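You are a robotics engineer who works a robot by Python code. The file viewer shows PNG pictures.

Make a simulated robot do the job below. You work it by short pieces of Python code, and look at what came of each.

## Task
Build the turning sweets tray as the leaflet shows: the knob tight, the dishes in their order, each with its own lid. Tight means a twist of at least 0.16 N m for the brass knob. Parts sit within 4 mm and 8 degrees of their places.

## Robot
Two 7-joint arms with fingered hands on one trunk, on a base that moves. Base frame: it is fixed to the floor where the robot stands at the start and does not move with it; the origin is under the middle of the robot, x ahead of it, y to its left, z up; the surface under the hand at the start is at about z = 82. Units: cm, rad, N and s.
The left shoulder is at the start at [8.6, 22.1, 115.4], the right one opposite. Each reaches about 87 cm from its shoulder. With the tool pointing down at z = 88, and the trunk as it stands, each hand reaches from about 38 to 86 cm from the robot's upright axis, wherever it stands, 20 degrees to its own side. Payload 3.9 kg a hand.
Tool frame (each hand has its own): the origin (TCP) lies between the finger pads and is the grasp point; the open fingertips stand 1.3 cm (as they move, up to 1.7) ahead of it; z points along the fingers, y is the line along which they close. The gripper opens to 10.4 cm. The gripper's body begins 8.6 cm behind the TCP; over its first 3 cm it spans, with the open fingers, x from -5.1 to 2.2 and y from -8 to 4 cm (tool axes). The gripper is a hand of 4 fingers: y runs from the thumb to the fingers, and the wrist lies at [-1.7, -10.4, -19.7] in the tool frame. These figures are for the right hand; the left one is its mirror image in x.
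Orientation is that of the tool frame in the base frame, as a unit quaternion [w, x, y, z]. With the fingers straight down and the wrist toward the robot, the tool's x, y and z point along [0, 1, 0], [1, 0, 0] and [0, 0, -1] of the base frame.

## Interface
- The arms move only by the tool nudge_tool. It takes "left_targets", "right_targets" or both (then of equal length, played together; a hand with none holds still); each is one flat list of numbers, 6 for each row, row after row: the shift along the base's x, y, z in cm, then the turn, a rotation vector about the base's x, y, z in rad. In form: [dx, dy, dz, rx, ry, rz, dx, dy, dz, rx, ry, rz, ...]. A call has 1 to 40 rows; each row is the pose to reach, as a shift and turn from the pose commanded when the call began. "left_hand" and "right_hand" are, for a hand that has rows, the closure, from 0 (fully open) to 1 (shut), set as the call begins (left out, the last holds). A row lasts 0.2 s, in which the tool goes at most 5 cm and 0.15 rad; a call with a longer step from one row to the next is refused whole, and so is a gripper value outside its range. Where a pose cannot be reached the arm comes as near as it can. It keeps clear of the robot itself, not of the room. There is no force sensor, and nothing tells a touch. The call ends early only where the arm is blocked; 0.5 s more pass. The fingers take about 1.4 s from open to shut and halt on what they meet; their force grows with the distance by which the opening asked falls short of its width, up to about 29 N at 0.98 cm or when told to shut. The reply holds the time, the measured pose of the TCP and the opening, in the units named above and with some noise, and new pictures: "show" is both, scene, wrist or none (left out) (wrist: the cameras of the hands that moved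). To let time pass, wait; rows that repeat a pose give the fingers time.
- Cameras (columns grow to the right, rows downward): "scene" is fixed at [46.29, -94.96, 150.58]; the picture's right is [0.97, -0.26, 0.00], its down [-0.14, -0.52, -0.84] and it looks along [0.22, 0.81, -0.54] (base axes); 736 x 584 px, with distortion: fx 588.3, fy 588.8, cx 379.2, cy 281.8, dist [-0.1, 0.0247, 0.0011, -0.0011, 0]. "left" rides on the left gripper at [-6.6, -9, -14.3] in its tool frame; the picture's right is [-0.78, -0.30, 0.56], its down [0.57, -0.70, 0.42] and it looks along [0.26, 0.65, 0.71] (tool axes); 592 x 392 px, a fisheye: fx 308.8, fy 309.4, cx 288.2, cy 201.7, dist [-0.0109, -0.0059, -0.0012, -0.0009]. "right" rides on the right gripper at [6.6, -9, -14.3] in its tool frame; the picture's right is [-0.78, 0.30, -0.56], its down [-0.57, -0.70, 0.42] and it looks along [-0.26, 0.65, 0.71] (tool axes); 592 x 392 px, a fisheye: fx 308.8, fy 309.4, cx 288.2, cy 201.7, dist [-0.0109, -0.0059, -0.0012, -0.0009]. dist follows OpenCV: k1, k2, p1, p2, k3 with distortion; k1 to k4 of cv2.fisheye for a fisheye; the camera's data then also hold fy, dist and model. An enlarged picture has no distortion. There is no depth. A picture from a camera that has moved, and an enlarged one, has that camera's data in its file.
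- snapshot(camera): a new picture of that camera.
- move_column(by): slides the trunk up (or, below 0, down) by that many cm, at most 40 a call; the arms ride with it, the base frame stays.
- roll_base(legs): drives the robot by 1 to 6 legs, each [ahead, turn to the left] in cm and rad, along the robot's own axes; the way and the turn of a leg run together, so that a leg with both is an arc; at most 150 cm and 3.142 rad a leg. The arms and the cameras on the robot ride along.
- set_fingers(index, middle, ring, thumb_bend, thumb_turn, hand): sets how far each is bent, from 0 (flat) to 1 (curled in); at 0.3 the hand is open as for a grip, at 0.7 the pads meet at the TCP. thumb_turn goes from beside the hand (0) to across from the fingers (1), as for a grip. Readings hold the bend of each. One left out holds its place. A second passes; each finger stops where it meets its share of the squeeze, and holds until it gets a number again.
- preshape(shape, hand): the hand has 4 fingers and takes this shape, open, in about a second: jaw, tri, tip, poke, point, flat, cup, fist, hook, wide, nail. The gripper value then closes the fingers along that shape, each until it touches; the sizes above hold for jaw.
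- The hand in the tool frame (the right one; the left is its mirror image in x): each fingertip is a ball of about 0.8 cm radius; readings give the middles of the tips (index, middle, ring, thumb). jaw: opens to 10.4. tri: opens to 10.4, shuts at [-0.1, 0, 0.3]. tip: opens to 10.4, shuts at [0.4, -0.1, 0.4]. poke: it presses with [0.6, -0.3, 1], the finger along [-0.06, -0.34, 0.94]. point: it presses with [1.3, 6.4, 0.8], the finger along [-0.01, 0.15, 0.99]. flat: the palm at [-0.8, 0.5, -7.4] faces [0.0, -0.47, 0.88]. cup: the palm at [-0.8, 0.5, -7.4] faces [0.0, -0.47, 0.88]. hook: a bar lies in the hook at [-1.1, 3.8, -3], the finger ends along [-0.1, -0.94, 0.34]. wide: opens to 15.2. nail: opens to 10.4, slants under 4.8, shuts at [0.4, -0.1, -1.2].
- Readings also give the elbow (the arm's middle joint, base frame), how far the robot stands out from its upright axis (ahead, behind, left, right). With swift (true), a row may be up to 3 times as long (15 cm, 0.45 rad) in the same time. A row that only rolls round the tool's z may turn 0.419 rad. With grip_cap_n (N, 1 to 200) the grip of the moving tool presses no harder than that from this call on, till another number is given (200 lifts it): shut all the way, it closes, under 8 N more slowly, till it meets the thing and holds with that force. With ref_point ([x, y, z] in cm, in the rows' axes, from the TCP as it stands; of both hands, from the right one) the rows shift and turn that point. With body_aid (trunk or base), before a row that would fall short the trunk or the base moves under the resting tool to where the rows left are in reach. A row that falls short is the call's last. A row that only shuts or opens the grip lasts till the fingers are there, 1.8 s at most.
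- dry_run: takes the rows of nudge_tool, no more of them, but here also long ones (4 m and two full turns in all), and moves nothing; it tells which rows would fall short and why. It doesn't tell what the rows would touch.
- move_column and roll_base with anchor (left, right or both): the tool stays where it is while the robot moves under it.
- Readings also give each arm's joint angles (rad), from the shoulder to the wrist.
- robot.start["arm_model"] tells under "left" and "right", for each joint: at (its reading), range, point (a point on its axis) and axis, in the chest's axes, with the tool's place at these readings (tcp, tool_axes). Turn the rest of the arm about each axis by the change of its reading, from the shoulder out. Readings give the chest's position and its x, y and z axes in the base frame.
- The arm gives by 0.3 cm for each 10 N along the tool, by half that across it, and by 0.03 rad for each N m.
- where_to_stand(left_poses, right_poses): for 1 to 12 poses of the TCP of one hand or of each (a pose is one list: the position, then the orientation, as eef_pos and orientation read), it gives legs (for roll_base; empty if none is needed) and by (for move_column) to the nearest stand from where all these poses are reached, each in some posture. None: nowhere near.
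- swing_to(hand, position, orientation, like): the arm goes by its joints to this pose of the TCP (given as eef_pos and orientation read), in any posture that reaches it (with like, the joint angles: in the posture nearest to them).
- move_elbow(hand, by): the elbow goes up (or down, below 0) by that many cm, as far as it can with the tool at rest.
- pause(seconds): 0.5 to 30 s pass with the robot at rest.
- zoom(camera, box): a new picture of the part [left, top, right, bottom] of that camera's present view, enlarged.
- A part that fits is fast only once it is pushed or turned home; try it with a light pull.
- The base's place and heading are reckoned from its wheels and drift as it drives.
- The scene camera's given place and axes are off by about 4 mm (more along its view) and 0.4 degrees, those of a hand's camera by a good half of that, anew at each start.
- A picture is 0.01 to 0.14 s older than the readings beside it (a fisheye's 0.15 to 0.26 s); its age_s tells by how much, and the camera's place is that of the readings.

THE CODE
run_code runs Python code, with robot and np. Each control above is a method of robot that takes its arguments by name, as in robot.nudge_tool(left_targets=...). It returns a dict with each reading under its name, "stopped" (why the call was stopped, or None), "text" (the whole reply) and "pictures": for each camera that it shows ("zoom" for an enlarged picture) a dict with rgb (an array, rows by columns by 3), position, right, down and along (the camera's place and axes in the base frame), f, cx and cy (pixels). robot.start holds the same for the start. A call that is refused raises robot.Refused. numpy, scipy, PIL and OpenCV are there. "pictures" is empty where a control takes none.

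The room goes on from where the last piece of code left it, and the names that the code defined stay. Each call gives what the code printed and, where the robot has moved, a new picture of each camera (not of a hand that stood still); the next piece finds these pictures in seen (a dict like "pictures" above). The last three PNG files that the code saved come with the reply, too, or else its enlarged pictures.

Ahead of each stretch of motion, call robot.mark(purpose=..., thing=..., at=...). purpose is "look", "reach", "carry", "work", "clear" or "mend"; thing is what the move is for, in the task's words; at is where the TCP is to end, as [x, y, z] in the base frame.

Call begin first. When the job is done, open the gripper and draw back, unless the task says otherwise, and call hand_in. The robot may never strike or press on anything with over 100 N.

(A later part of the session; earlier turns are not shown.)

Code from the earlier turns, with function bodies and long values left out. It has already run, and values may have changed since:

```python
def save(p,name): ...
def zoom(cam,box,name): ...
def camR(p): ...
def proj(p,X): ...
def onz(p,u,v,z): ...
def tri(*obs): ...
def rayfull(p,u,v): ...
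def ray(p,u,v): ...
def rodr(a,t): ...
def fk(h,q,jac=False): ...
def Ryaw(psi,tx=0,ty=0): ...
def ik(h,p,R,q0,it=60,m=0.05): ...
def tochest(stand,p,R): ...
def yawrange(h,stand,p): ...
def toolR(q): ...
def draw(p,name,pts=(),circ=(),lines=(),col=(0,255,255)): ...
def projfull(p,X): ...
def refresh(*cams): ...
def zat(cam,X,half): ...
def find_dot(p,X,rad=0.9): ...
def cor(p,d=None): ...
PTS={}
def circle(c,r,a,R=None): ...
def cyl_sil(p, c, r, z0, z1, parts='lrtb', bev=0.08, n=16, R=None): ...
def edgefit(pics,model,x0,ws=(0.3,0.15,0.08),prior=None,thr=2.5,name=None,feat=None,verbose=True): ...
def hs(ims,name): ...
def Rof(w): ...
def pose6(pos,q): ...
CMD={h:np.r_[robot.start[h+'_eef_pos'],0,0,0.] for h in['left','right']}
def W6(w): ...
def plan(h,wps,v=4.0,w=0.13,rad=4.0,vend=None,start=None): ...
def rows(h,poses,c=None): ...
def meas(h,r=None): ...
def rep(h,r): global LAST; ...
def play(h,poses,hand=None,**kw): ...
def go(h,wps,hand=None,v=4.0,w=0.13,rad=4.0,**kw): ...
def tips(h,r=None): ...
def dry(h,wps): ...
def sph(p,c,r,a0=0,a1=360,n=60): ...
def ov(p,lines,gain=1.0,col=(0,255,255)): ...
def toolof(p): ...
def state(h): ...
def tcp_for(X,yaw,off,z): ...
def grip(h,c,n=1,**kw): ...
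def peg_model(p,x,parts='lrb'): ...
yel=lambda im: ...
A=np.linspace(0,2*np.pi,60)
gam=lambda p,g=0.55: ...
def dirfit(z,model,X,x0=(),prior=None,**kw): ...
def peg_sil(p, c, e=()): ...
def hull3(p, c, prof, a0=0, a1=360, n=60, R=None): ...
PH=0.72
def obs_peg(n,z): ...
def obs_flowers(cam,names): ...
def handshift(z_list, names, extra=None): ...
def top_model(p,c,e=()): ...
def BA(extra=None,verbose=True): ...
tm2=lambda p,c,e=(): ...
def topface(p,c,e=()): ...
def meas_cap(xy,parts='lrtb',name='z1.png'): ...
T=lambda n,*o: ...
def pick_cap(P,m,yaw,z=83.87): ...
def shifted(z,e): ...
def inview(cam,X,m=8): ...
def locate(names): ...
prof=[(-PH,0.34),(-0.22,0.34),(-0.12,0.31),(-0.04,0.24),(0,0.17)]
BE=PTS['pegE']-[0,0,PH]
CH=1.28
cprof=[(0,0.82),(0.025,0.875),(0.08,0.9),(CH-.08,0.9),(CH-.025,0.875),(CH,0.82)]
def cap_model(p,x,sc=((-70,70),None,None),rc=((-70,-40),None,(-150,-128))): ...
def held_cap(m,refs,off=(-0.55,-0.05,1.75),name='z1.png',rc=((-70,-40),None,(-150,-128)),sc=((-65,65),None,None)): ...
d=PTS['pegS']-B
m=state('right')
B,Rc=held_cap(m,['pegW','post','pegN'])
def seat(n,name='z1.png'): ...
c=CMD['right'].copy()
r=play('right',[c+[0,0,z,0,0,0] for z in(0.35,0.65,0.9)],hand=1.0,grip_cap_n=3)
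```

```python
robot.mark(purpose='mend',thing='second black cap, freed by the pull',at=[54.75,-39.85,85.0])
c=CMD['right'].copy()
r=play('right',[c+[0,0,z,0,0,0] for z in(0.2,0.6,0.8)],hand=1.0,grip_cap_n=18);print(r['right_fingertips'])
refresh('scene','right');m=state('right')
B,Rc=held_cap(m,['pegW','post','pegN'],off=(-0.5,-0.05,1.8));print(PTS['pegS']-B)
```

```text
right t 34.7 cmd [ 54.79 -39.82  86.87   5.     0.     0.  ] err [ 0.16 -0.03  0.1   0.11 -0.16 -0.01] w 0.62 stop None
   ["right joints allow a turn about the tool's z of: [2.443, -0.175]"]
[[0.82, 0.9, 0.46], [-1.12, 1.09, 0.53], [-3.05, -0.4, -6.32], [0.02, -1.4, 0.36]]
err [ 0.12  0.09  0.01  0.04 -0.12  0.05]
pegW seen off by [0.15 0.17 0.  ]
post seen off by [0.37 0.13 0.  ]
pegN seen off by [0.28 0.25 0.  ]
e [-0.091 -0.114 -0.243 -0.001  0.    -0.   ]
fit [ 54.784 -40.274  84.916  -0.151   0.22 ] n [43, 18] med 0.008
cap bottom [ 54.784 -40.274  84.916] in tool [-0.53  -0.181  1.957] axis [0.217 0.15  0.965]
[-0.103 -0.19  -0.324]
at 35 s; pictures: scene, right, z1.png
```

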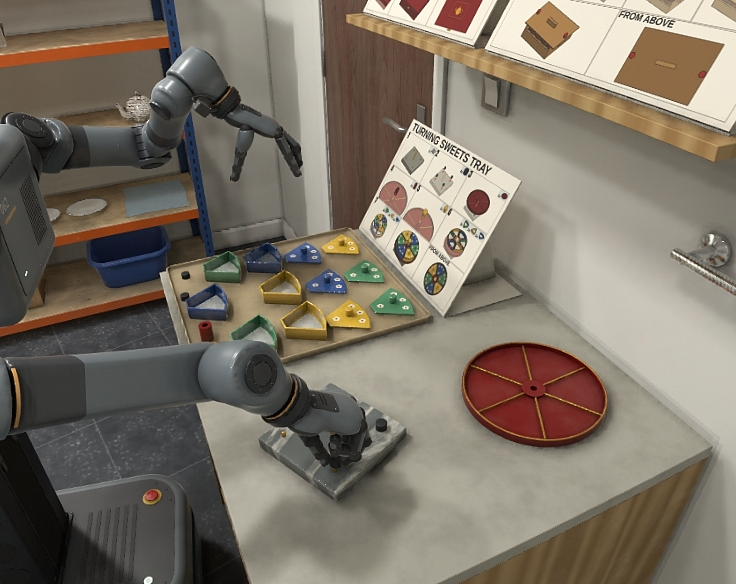

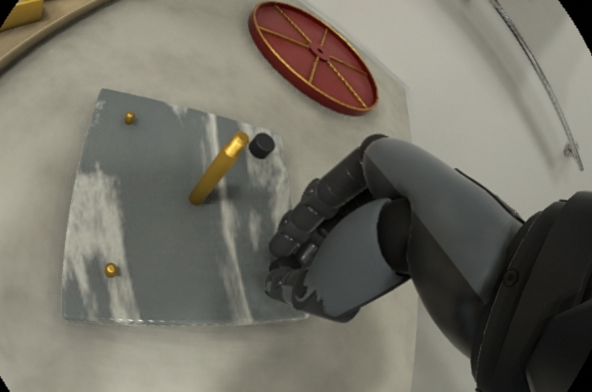

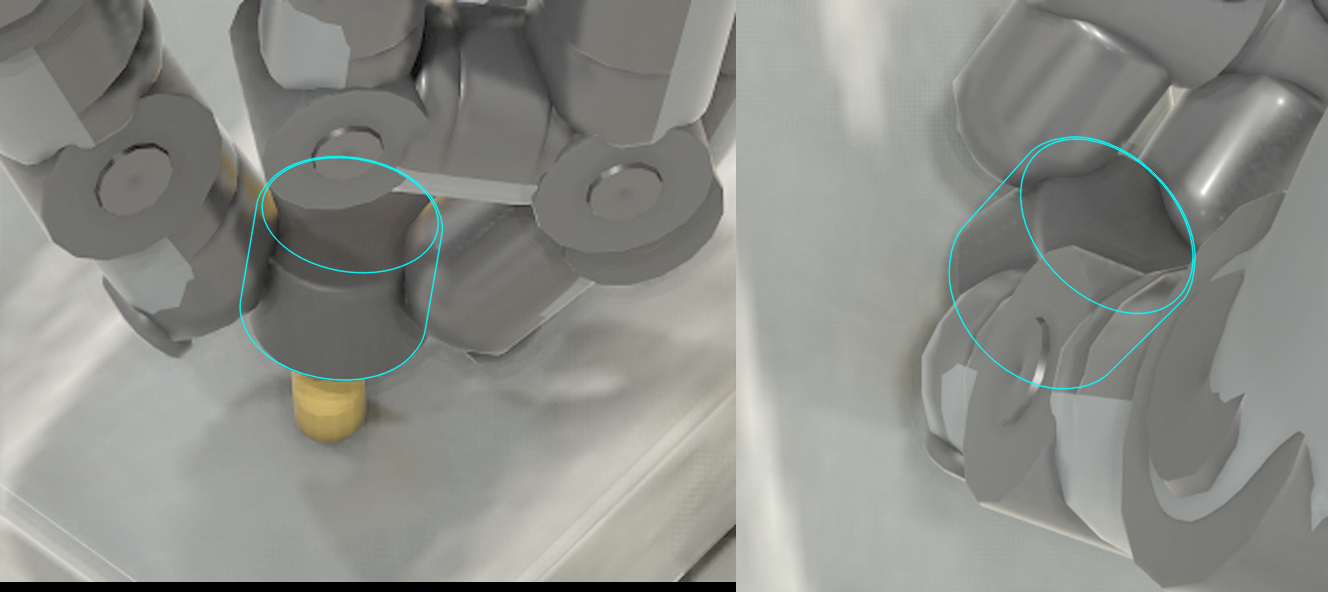

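```python
r=robot.pause(seconds=0.5);rep('right',r);print(r['right_fingertips'])
refresh('scene','right');m=state('right')
B,Rc=held_cap(m,['pegW','post','pegN'],off=(-0.5,-0.15,1.8),rc=((-65,-35),None,None));print(PTS['pegS']-B)
a=zat('scene',B+[0,0,.3],1.5);b=zat('right',B+[0,0,.5],1.5);hs([gam(a),gam(b)],'z2.png');print(a['age_s'],b['age_s'])
```

```text
right t 35.2 cmd [ 54.79 -39.82  86.87   5.     0.     0.  ] err [ 0.14 -0.04  0.07  0.11  0.    0.  ] w 0.59 stop None
[[0.82, 0.9, 0.46], [-1.12, 1.09, 0.53], [-2.99, -0.35, -6.53], [-0.01, -1.52, 0.26]]
err [ 0.11  0.08 -0.02  0.03 -0.09  0.06]
pegW seen off by [0.05 0.16 0.  ]
post seen off by [0.16 0.14 0.  ]
pegN seen off by [0.11 0.2  0.  ]
e [-0.027 -0.124 -0.122 -0.001 -0.    -0.   ]
fit [ 54.868 -40.295  84.965  -0.056   0.033] n [43, 10] med 0.002
cap bottom [ 54.868 -40.295  84.965] in tool [-0.551 -0.089  1.881] axis [0.033 0.056 0.998]
[-0.187 -0.168 -0.373]
0.033 0.231
at 35 s; pictures: scene, z1.png, z2.png
```

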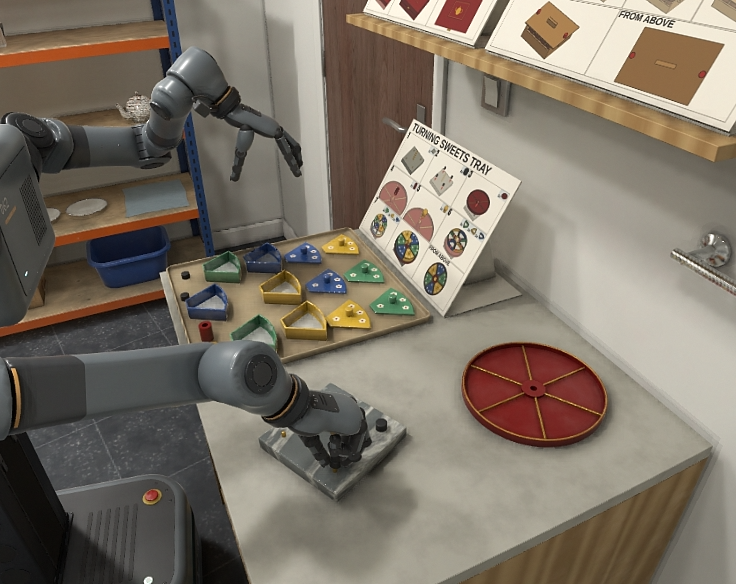

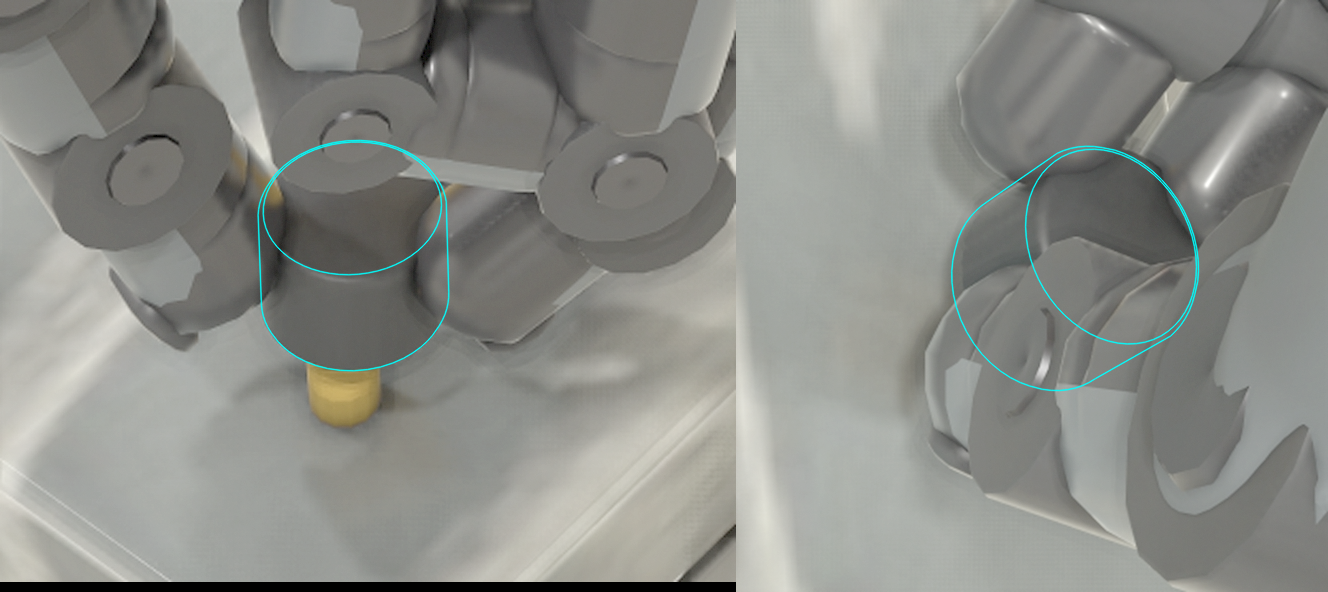

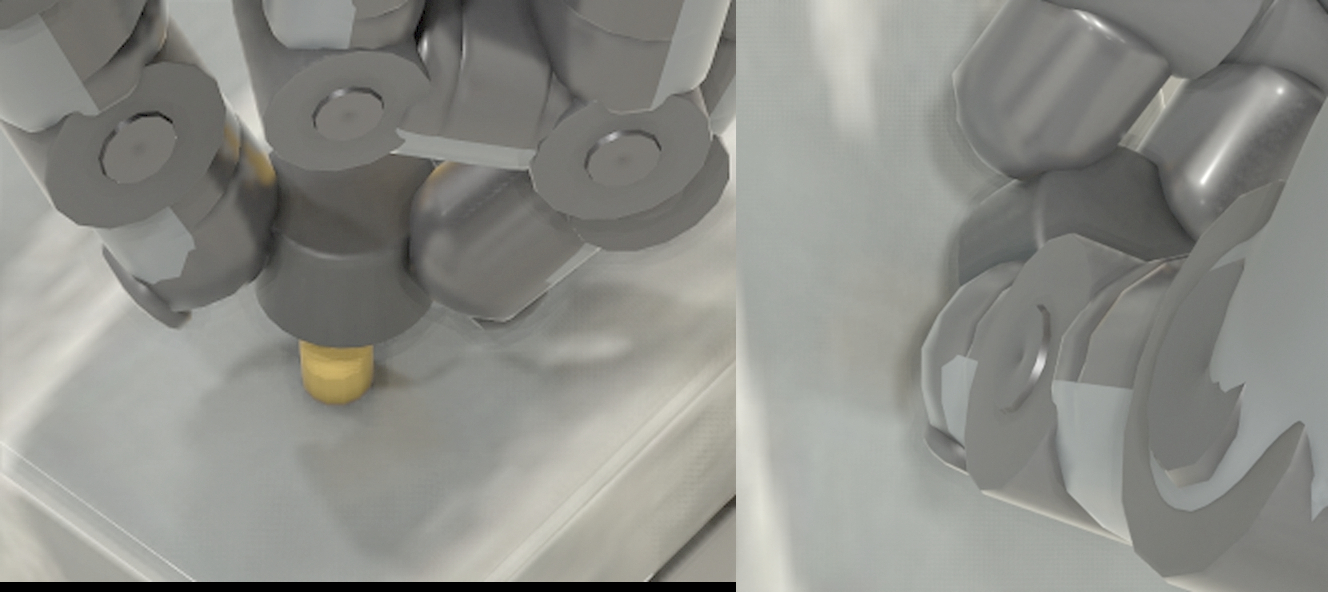

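```python
def foot(p,c,e=()):return [hull3(p,c,prof,185,355,30)]
for n in['pegS','pegW']:
    z=zat('scene',PTS[n],1.5);u,y=dirfit(z,foot if n=='pegS' else peg_sil,PTS[n],ws=(0.2,0.1,0.05),feat=yel,thr=2,verbose=False,name='z1.png' if n=='pegS' else 'z2.png');print(n,onz(cor(z),*u,PTS[n][2])-PTS[n])
a2=zat('scene',BE+[0,0,.6],1.5);save(dict(rgb=ov(gam(cor(a2)),[hull3(cor(a2),BE+[0,0,.03],cprof)])),'z3.png')
```

```text
pegS [-0.001 -0.012  0.   ]
pegW [ 0.001 -0.006  0.   ]
at 35 s; pictures: z1.png, z2.png, z3.png
```

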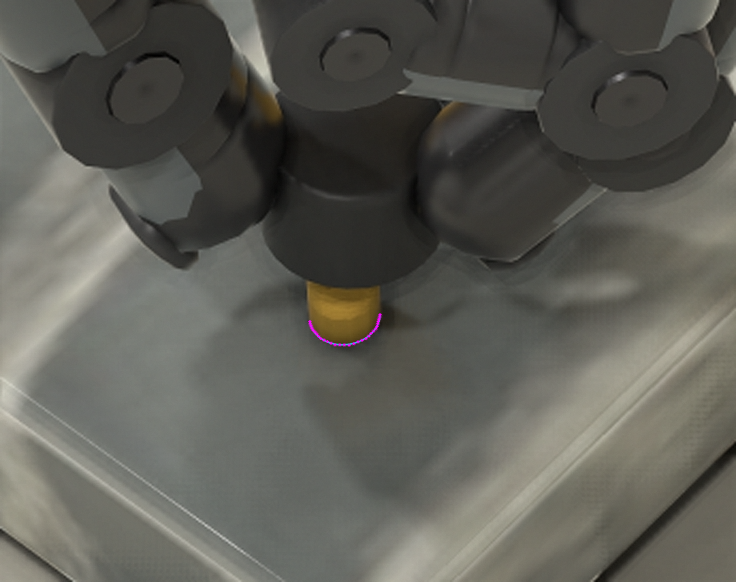

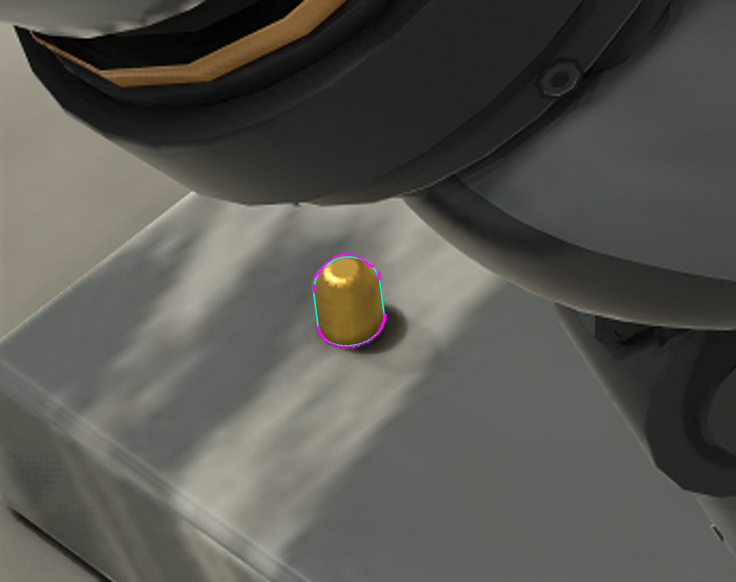

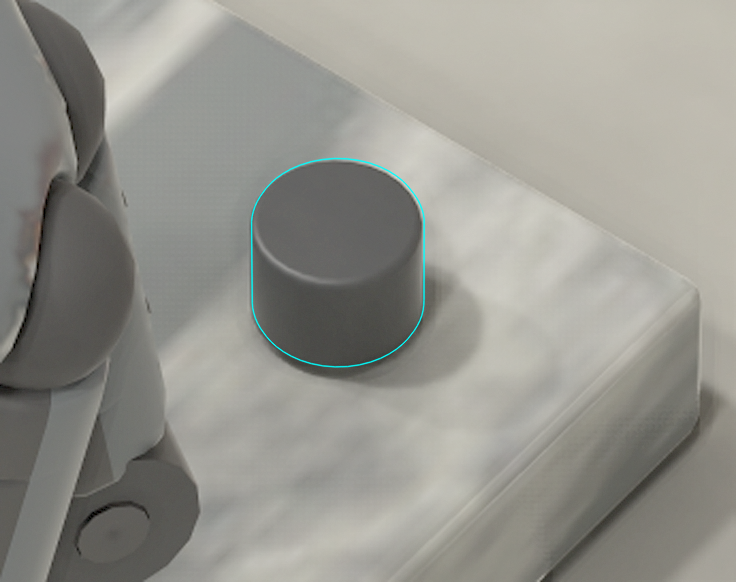

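```python
c=CMD['right'].copy()+[-0.15,-0.12,0,0,0,0]
r=play('right',[c+[0,0,-z,0,0,0] for z in(0.15,0.45,0.8,1.15,1.5,1.8,1.9,1.9)]);print(r['right_fingertips'])
refresh('scene','right');state('right')
z=seat('pegS')
```

```text
right t 37.1 cmd [ 54.64 -39.94  84.97   5.     0.     0.  ] err [ 0.02 -0.01  0.56  0.11 -0.48 -0.18] w 0.77 stop None
   ["right joints allow a turn about the tool's z of: [2.443, -0.175]"]
[[0.64, 0.79, 0.43], [-1.08, 1.1, 0.41], [-2.99, -0.35, -6.53], [0.04, -1.37, 0.24]]
err [ 0.12  0.12  0.58  0.16 -0.43 -0.21]
at 37 s; pictures: scene, right, z1.png
```

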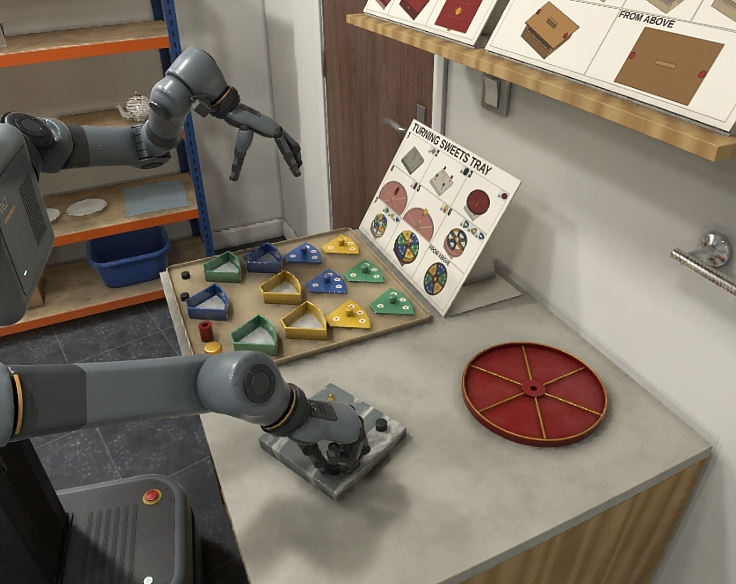

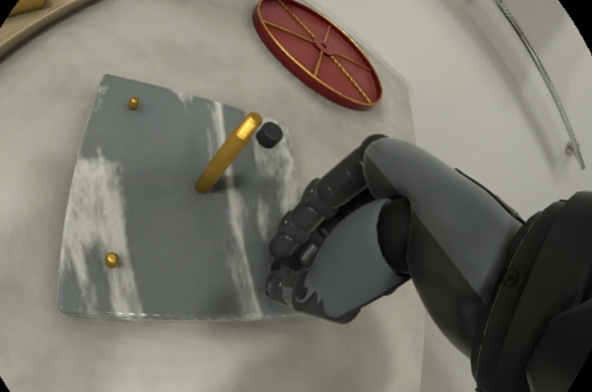

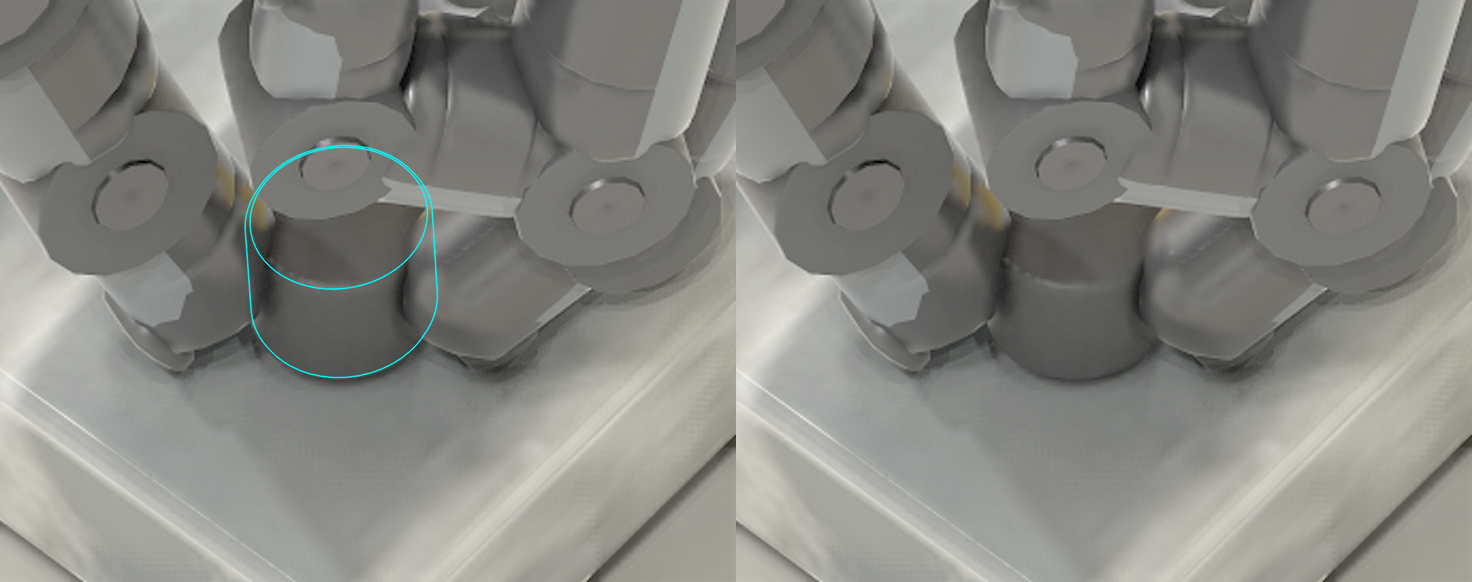

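```python
c=CMD['right'].copy()
r=play('right',[c+[0,0,z,0,0,0] for z in(0.25,0.45,0.65,0.85,1.0)],hand=1.0,grip_cap_n=1.5);print(r['right_fingertips'])
refresh('scene','right');state('right')
z=seat('pegS')
```

```text
right t 38.5 cmd [ 54.64 -39.94  85.97   5.     0.     0.  ] err [ 0.06 -0.02  0.07  0.11  0.08 -0.08] w 0.64 stop None
   ["right joints allow a turn about the tool's z of: [2.443, -0.175]"]
[[0.83, 0.98, 0.44], [-1.15, 1.16, 0.44], [-2.99, -0.58, -5.91], [-0.01, -1.59, 0.3]]
err [ 0.1  -0.01  0.   -0.09 -0.01  0.03]
at 38 s; pictures: scene, right, z1.png
```

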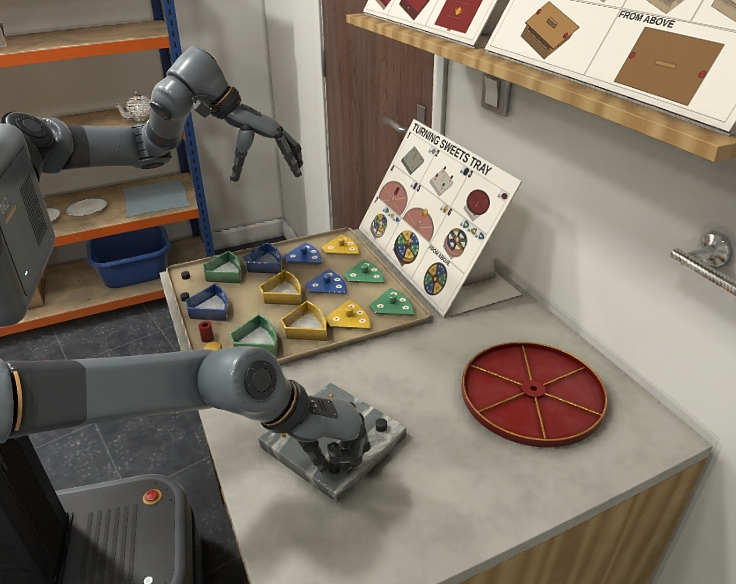

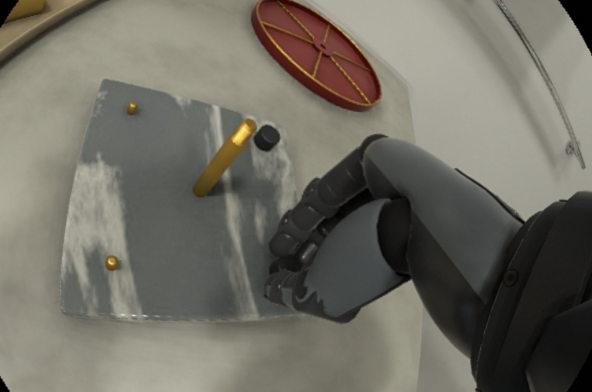

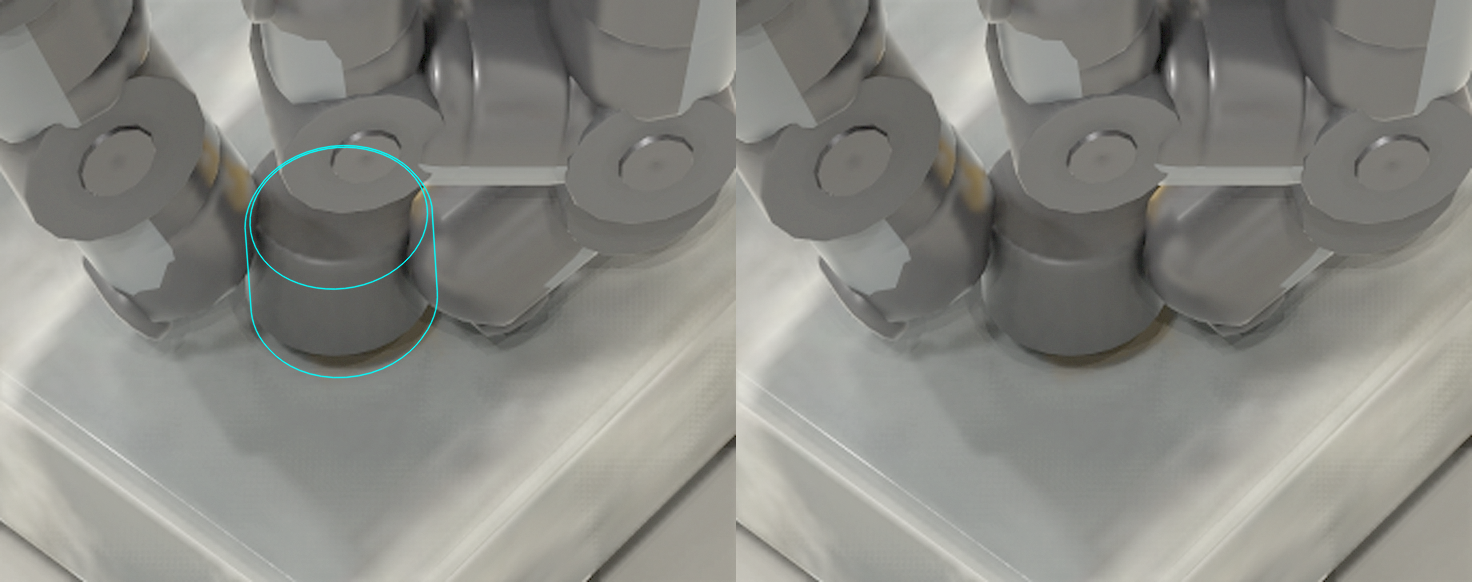

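```python
robot.mark(purpose='mend',thing='second black cap, freed by the pull',at=[54.64,-39.94,85.0])
c=CMD['right'].copy()
r=play('right',[c+[0,0,z,0,0,0] for z in(0.0,0.4,1.1,1.6,1.7,1.7)],hand=1.0,grip_cap_n=9);print(r['right_fingertips'])
refresh('scene','right');m=state('right')
B,Rc=held_cap(m,['pegW','post','pegN'],off=(-0.5,-0.15,1.8));print(PTS['pegS']-B)
a=zat('scene',B+[0,0,.3],1.5);b=zat('right',B+[0,0,.5],1.5);hs([gam(a),gam(b)],'z2.png')
```

```text
right t 39.8 cmd [ 54.64 -39.94  87.67   5.     0.     0.  ] err [-0.02  0.05  0.03  0.11 -0.08 -0.08] w 0.72 stop None
   ["right joints allow a turn about the tool's z of: [2.443, -0.175]"]
[[0.77, 0.87, 0.44], [-1.05, 1.09, 0.39], [-2.99, -0.52, -6.35], [0.02, -1.55, 0.32]]
err [-0.1   0.15  0.17 -0.03 -0.1   0.05]
pegW seen off by [0.06 0.17 0.  ]
post seen off by [0.34 0.14 0.  ]
pegN seen off by [0.22 0.27 0.  ]
e [ 0.002 -0.12  -0.323 -0.001 -0.     0.   ]
fit [ 54.55  -40.366  85.89   -0.089   0.019] n [43, 18] med 0.003
cap bottom [ 54.55  -40.366  85.89 ] in tool [-0.582 -0.046  1.95 ] axis [0.019 0.089 0.996]
[ 0.131 -0.097 -1.298]
at 40 s; pictures: scene, right, z1.png, z2.png
```

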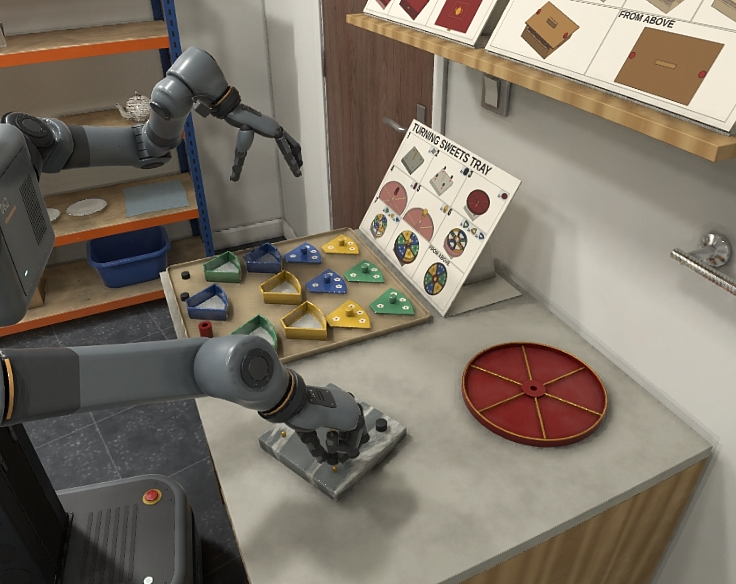

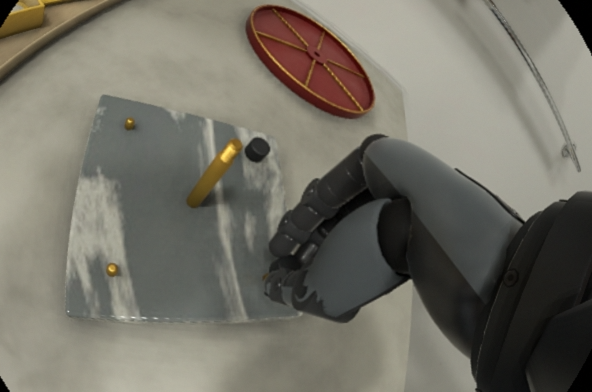

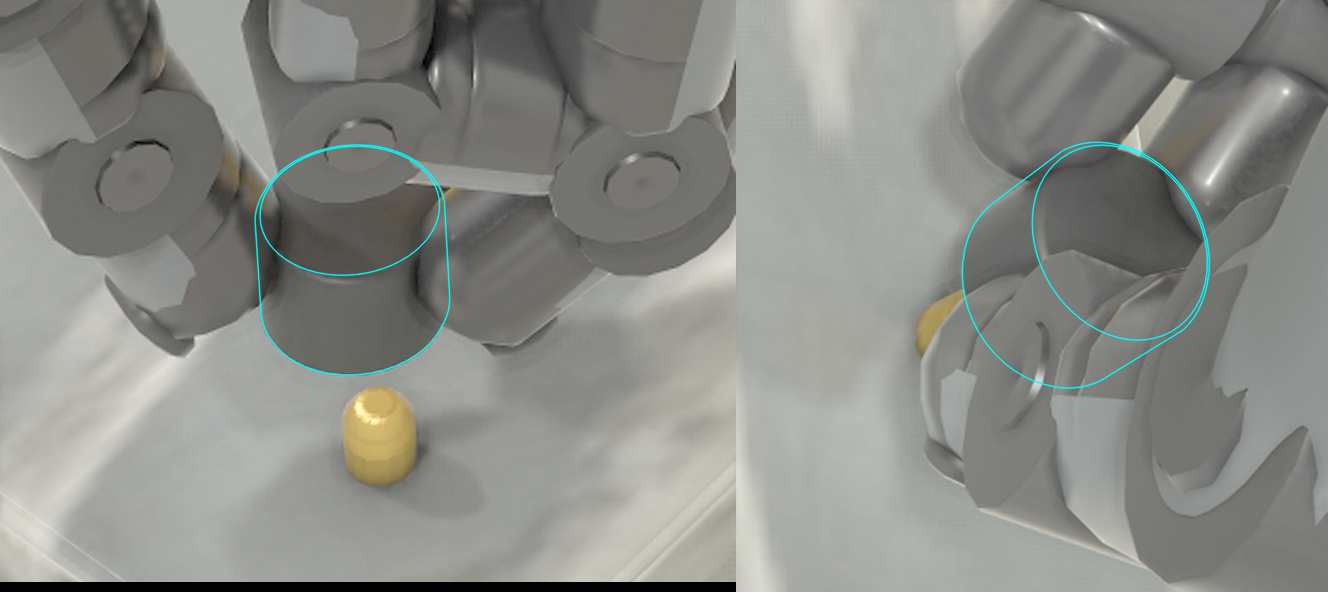

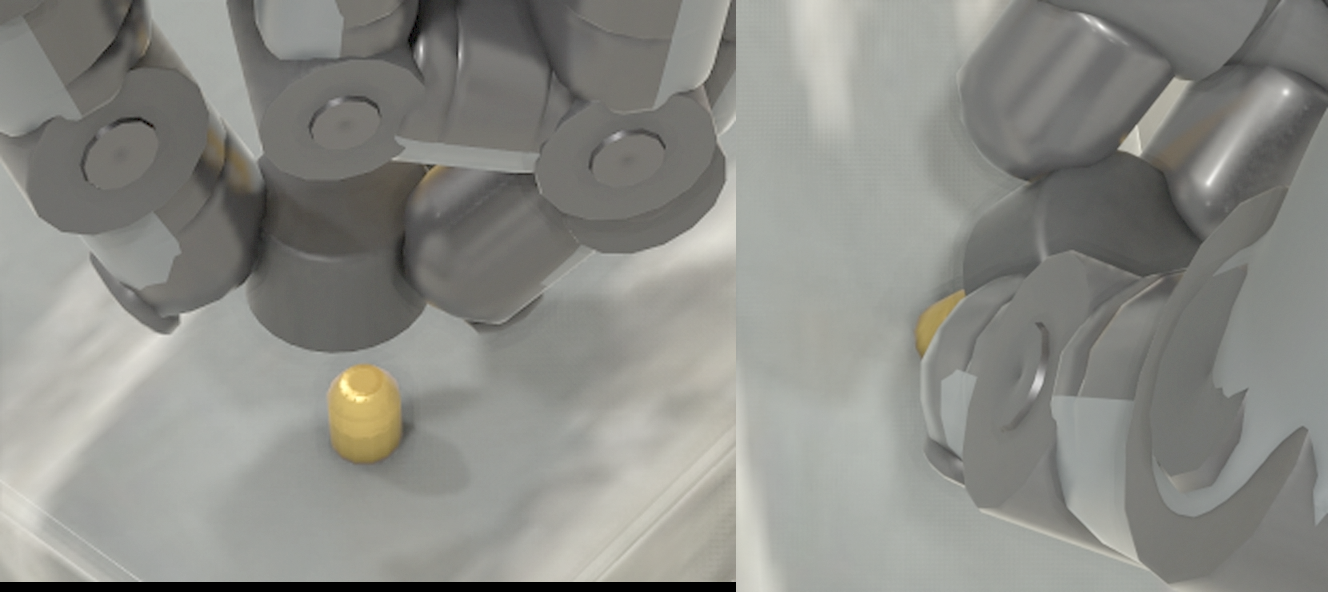

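```python
c=CMD['right'].copy()+[0.13,-0.02,0,0,0,0]
r=play('right',[c+[0,0,-z,0,0,0] for z in(0.4,0.85,1.0,1.0,1.0,1.0)]);print(r['right_fingertips'])
refresh('scene','right');m=state('right')
B,Rc=held_cap(m,['pegW','post','pegN'],off=(-0.55,-0.1,1.8));print(PTS['pegS']-B)
```

```text
right t 41.1 cmd [ 54.77 -39.96  86.67   5.     0.     0.  ] err [ 0.2  -0.06 -0.02  0.11  0.08 -0.08] w 0.72 stop None
   ["right joints allow a turn about the tool's z of: [2.443, -0.175]"]
[[0.77, 0.87, 0.44], [-1.05, 1.09, 0.39], [-2.99, -0.52, -6.35], [0.02, -1.55, 0.32]]
err [ 0.06 -0.02  0.23 -0.06 -0.04  0.04]
pegW seen off by [0.07 0.08 0.  ]
post seen off by [0.37 0.04 0.  ]
pegN seen off by [0.24 0.18 0.  ]
e [-0.002 -0.024 -0.333 -0.    -0.     0.001]
fit [ 54.848 -40.452  84.811  -0.092   0.037] n [43, 18] med 0.004
cap bottom [ 54.848 -40.452  84.811] in tool [-0.477 -0.028  2.081] axis [0.037 0.092 0.995]
[-0.167 -0.012 -0.219]
at 41 s; pictures: scene, right, z1.png
```

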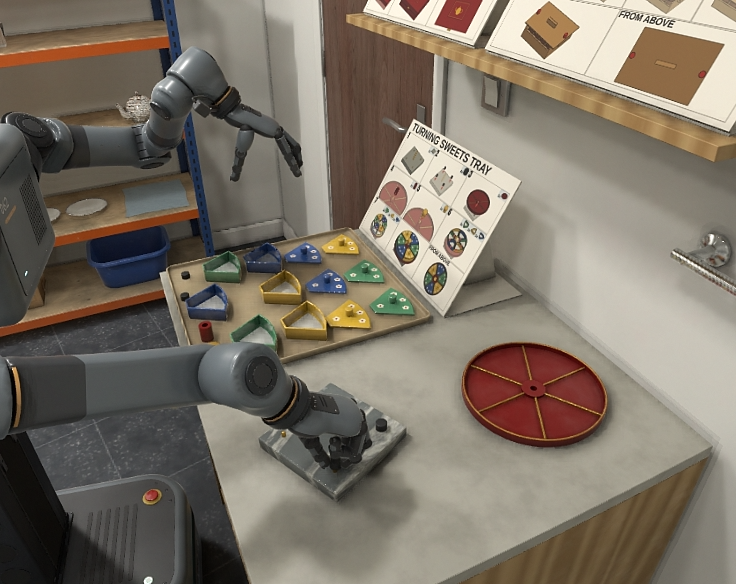

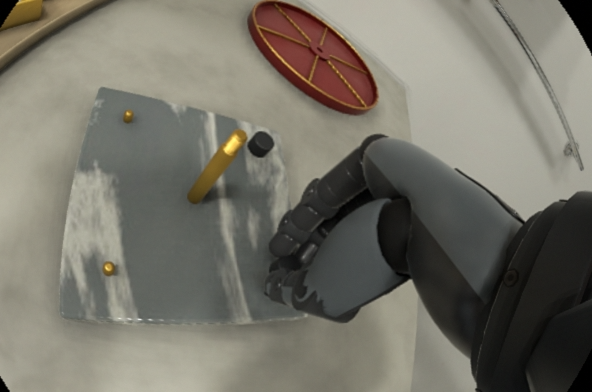

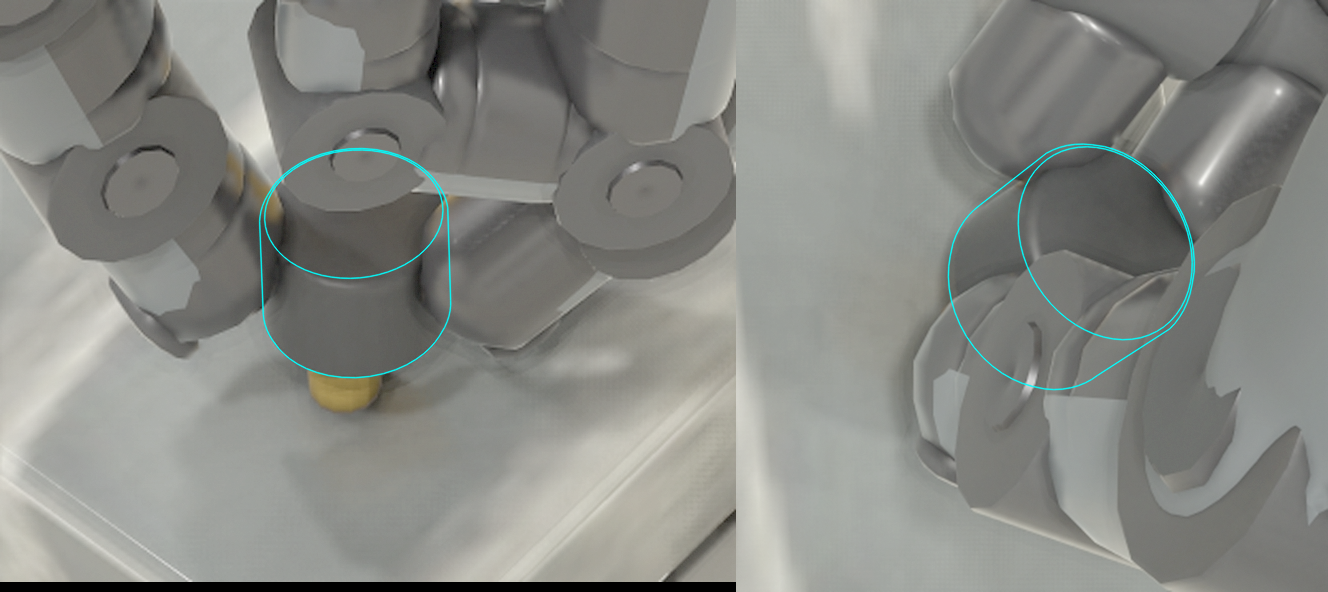

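```python
c=CMD['right'].copy()+[-0.16,-0.01,0,0,0,0]
r=play('right',[c+[0,0,-z,0,0,0] for z in(0.05,0.2,0.4,0.65,0.9,1.2,1.5,1.5)]);print(r['right_fingertips'])
refresh('scene','right');state('right')
z=seat('pegS')
```

```text
right t 42.8 cmd [ 54.61 -39.97  85.17   5.     0.     0.  ] err [ 0.03  0.1   0.35  0.27 -0.24 -0.09] w 0.76 stop None
   ["right joints allow a turn about the tool's z of: [2.443, -0.175]"]
[[0.77, 0.87, 0.44], [-1.16, 1.16, 0.6], [-2.97, -0.45, -6.48], [-0.06, -1.44, 0.34]]
err [ 0.06  0.11  0.52  0.12 -0.5  -0.  ]
at 43 s; pictures: scene, right, z1.png
```

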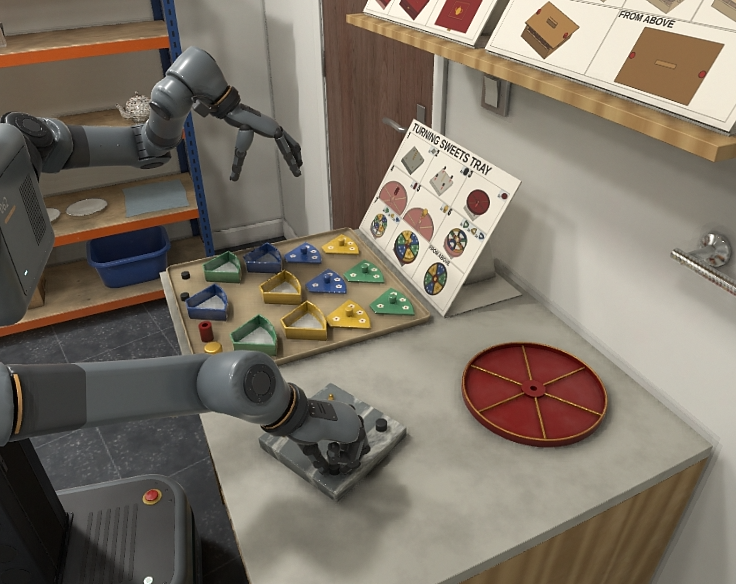

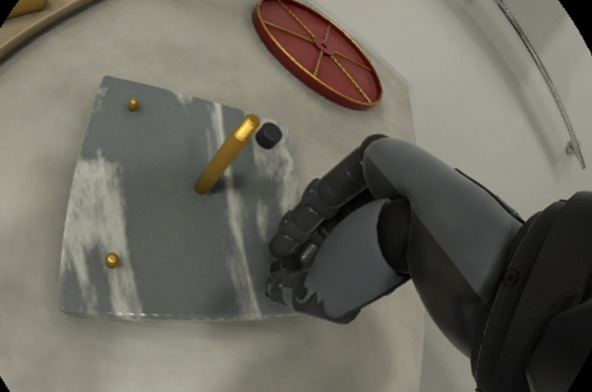

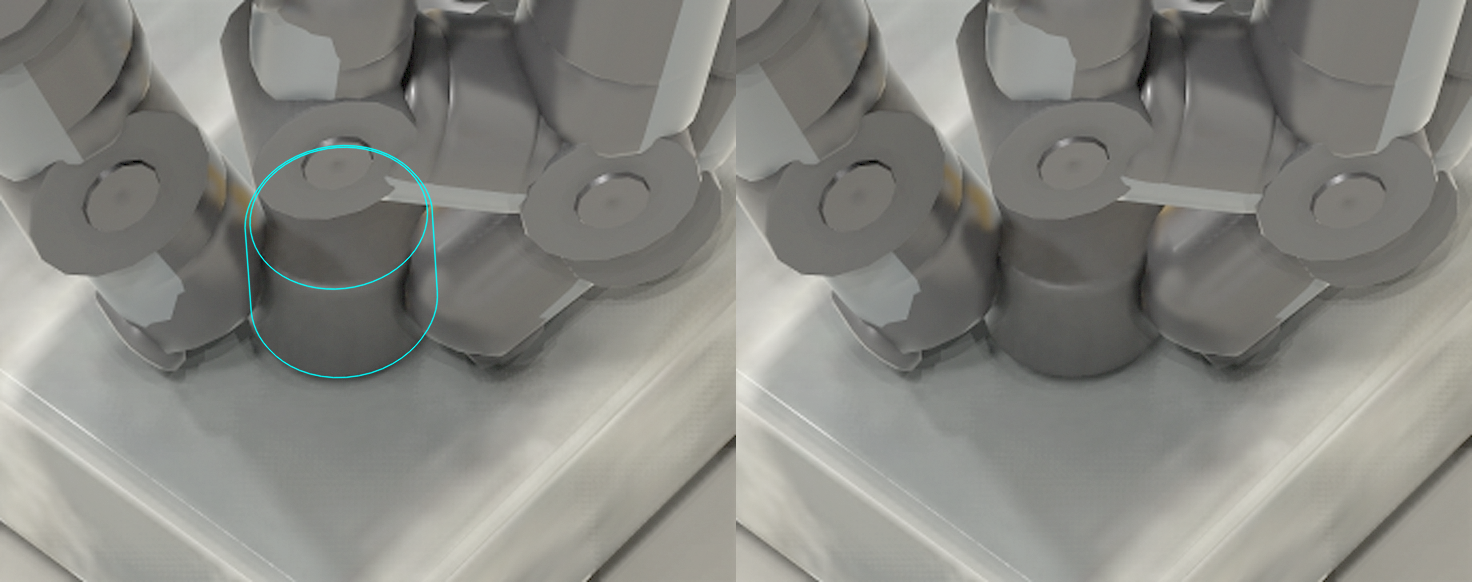

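```python
c=CMD['right'].copy();c[2]=0
r=play('right',[c+[0,0,z,0,0,0] for z in(85.45,85.7,86.05,86.15)],hand=0.795,grip_cap_n=9)
r=play('right',[c+[0,0,z,0,0,0] for z in(86.15,86.15)],hand=1.0,grip_cap_n=20);print(r['right_fingertips'])
r=play('right',[c+[0,0,z,0,0,0] for z in(85.85,85.55,85.25,85.1,85.1)]);print(r['right_fingertips'])
refresh('scene','right');state('right')
z=seat('pegS')
```

```text
right t 44.1 cmd [ 54.61 -39.97  86.15   5.     0.     0.  ] err [ 0.07 -0.01 -0.12 -0.06  0.01 -0.16] w 1.98 stop None
   ["right joints allow a turn about the tool's z of: [2.443, -0.175]"]
right t 45.4 cmd [ 54.61 -39.97  86.15   5.     0.     0.  ] err [-0.06 -0.13  0.06  0.11 -0.08 -0.08] w 0.8 stop None
   ["right joints allow a turn about the tool's z of: [2.443, -0.175]"]
[[0.82, 0.91, 0.33], [-1.07, 1.08, 0.4], [-2.95, -0.57, -5.72], [0.02, -1.33, 0.33]]
right t 46.5 cmd [ 54.61 -39.97  85.1    5.     0.     0.  ] err [-0.1  -0.01  0.96  0.11 -0.56 -0.27] w 0.54 stop None
   ["right joints allow a turn about the tool's z of: [2.443, -0.175]"]
[[0.69, 0.82, 0.35], [-1.07, 1.08, 0.4], [-3.08, -0.57, -5.86], [0.01, -1.31, 0.3]]
err [ 0.17  0.04  1.13  0.04 -0.63 -0.32]
at 47 s; pictures: scene, right, z1.png
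```

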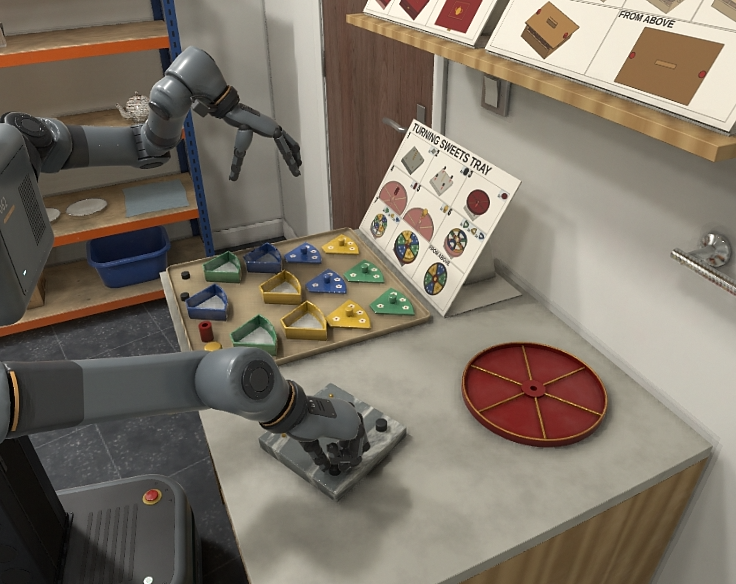

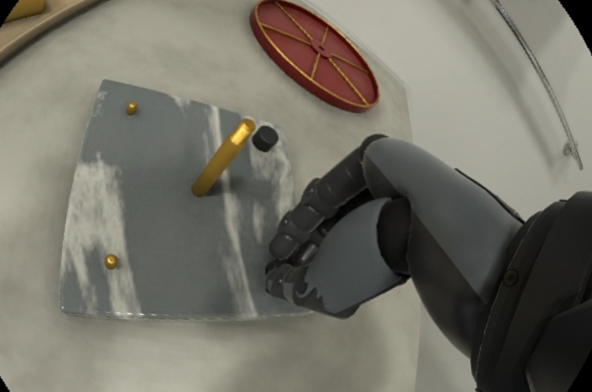

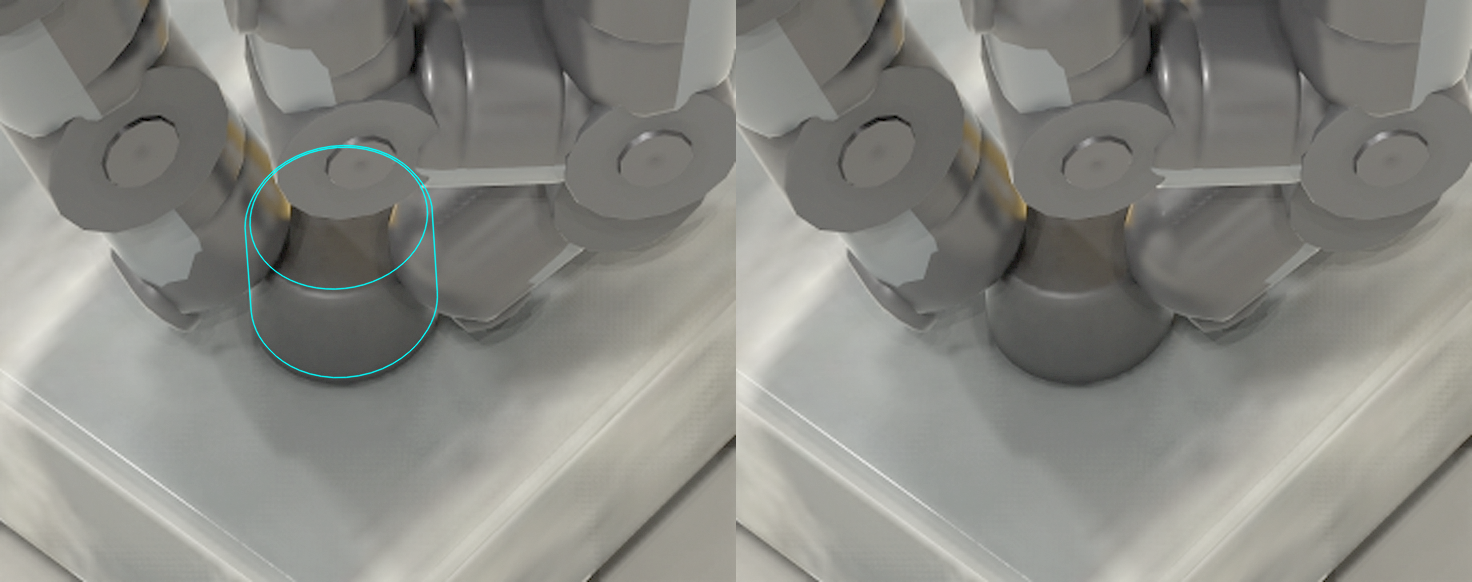

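```python
c=CMD['right'].copy();c[2]=0
r=play('right',[c+[0,0,z,0,0,0] for z in(85.5,85.7,85.72)],hand=0.795,grip_cap_n=9)
refresh('scene');z=seat('pegS','z2.png')
r=play('right',[c+[0,0,z,0,0,0] for z in(85.72,85.72)],hand=1.0,grip_cap_n=2);print(r['right_fingertips'])
r=play('right',[c+[0,0,z,0,0,0] for z in(85.9,86.1,86.15)]);print(r['right_fingertips'])
refresh('scene','right');state('right')
z=seat('pegS')
```

```text
right t 47.6 cmd [ 54.61 -39.97  85.72   5.     0.     0.  ] err [0.05 0.04 0.01 0.11 0.   0.  ] w 2.0 stop None
   ["right joints allow a turn about the tool's z of: [2.443, -0.175]"]
right t 48.7 cmd [ 54.61 -39.97  85.72   5.     0.     0.  ] err [0.01 0.07 0.16 0.11 0.   0.  ] w 0.82 stop None
   ["right joints allow a turn about the tool's z of: [2.443, -0.175]"]
[[0.79, 1.0, 0.42], [-1.16, 1.29, 0.4], [-2.98, -0.67, -5.58], [-0.05, -1.56, 0.33]]
right t 49.8 cmd [ 54.61 -39.97  86.15   5.     0.     0.  ] err [-0.04 -0.08  0.13  0.11 -0.08  0.08] w 0.82 stop None
   ["right joints allow a turn about the tool's z of: [2.443, -0.175]"]
[[0.65, 0.85, 0.33], [-1.12, 1.0, 0.4], [-2.92, -0.72, -5.77], [-0.05, -1.31, 0.17]]
err [ 0.    0.04  0.16  0.06 -0.15  0.03]
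at 50 s; pictures: scene, right, z2.png, z1.png
```

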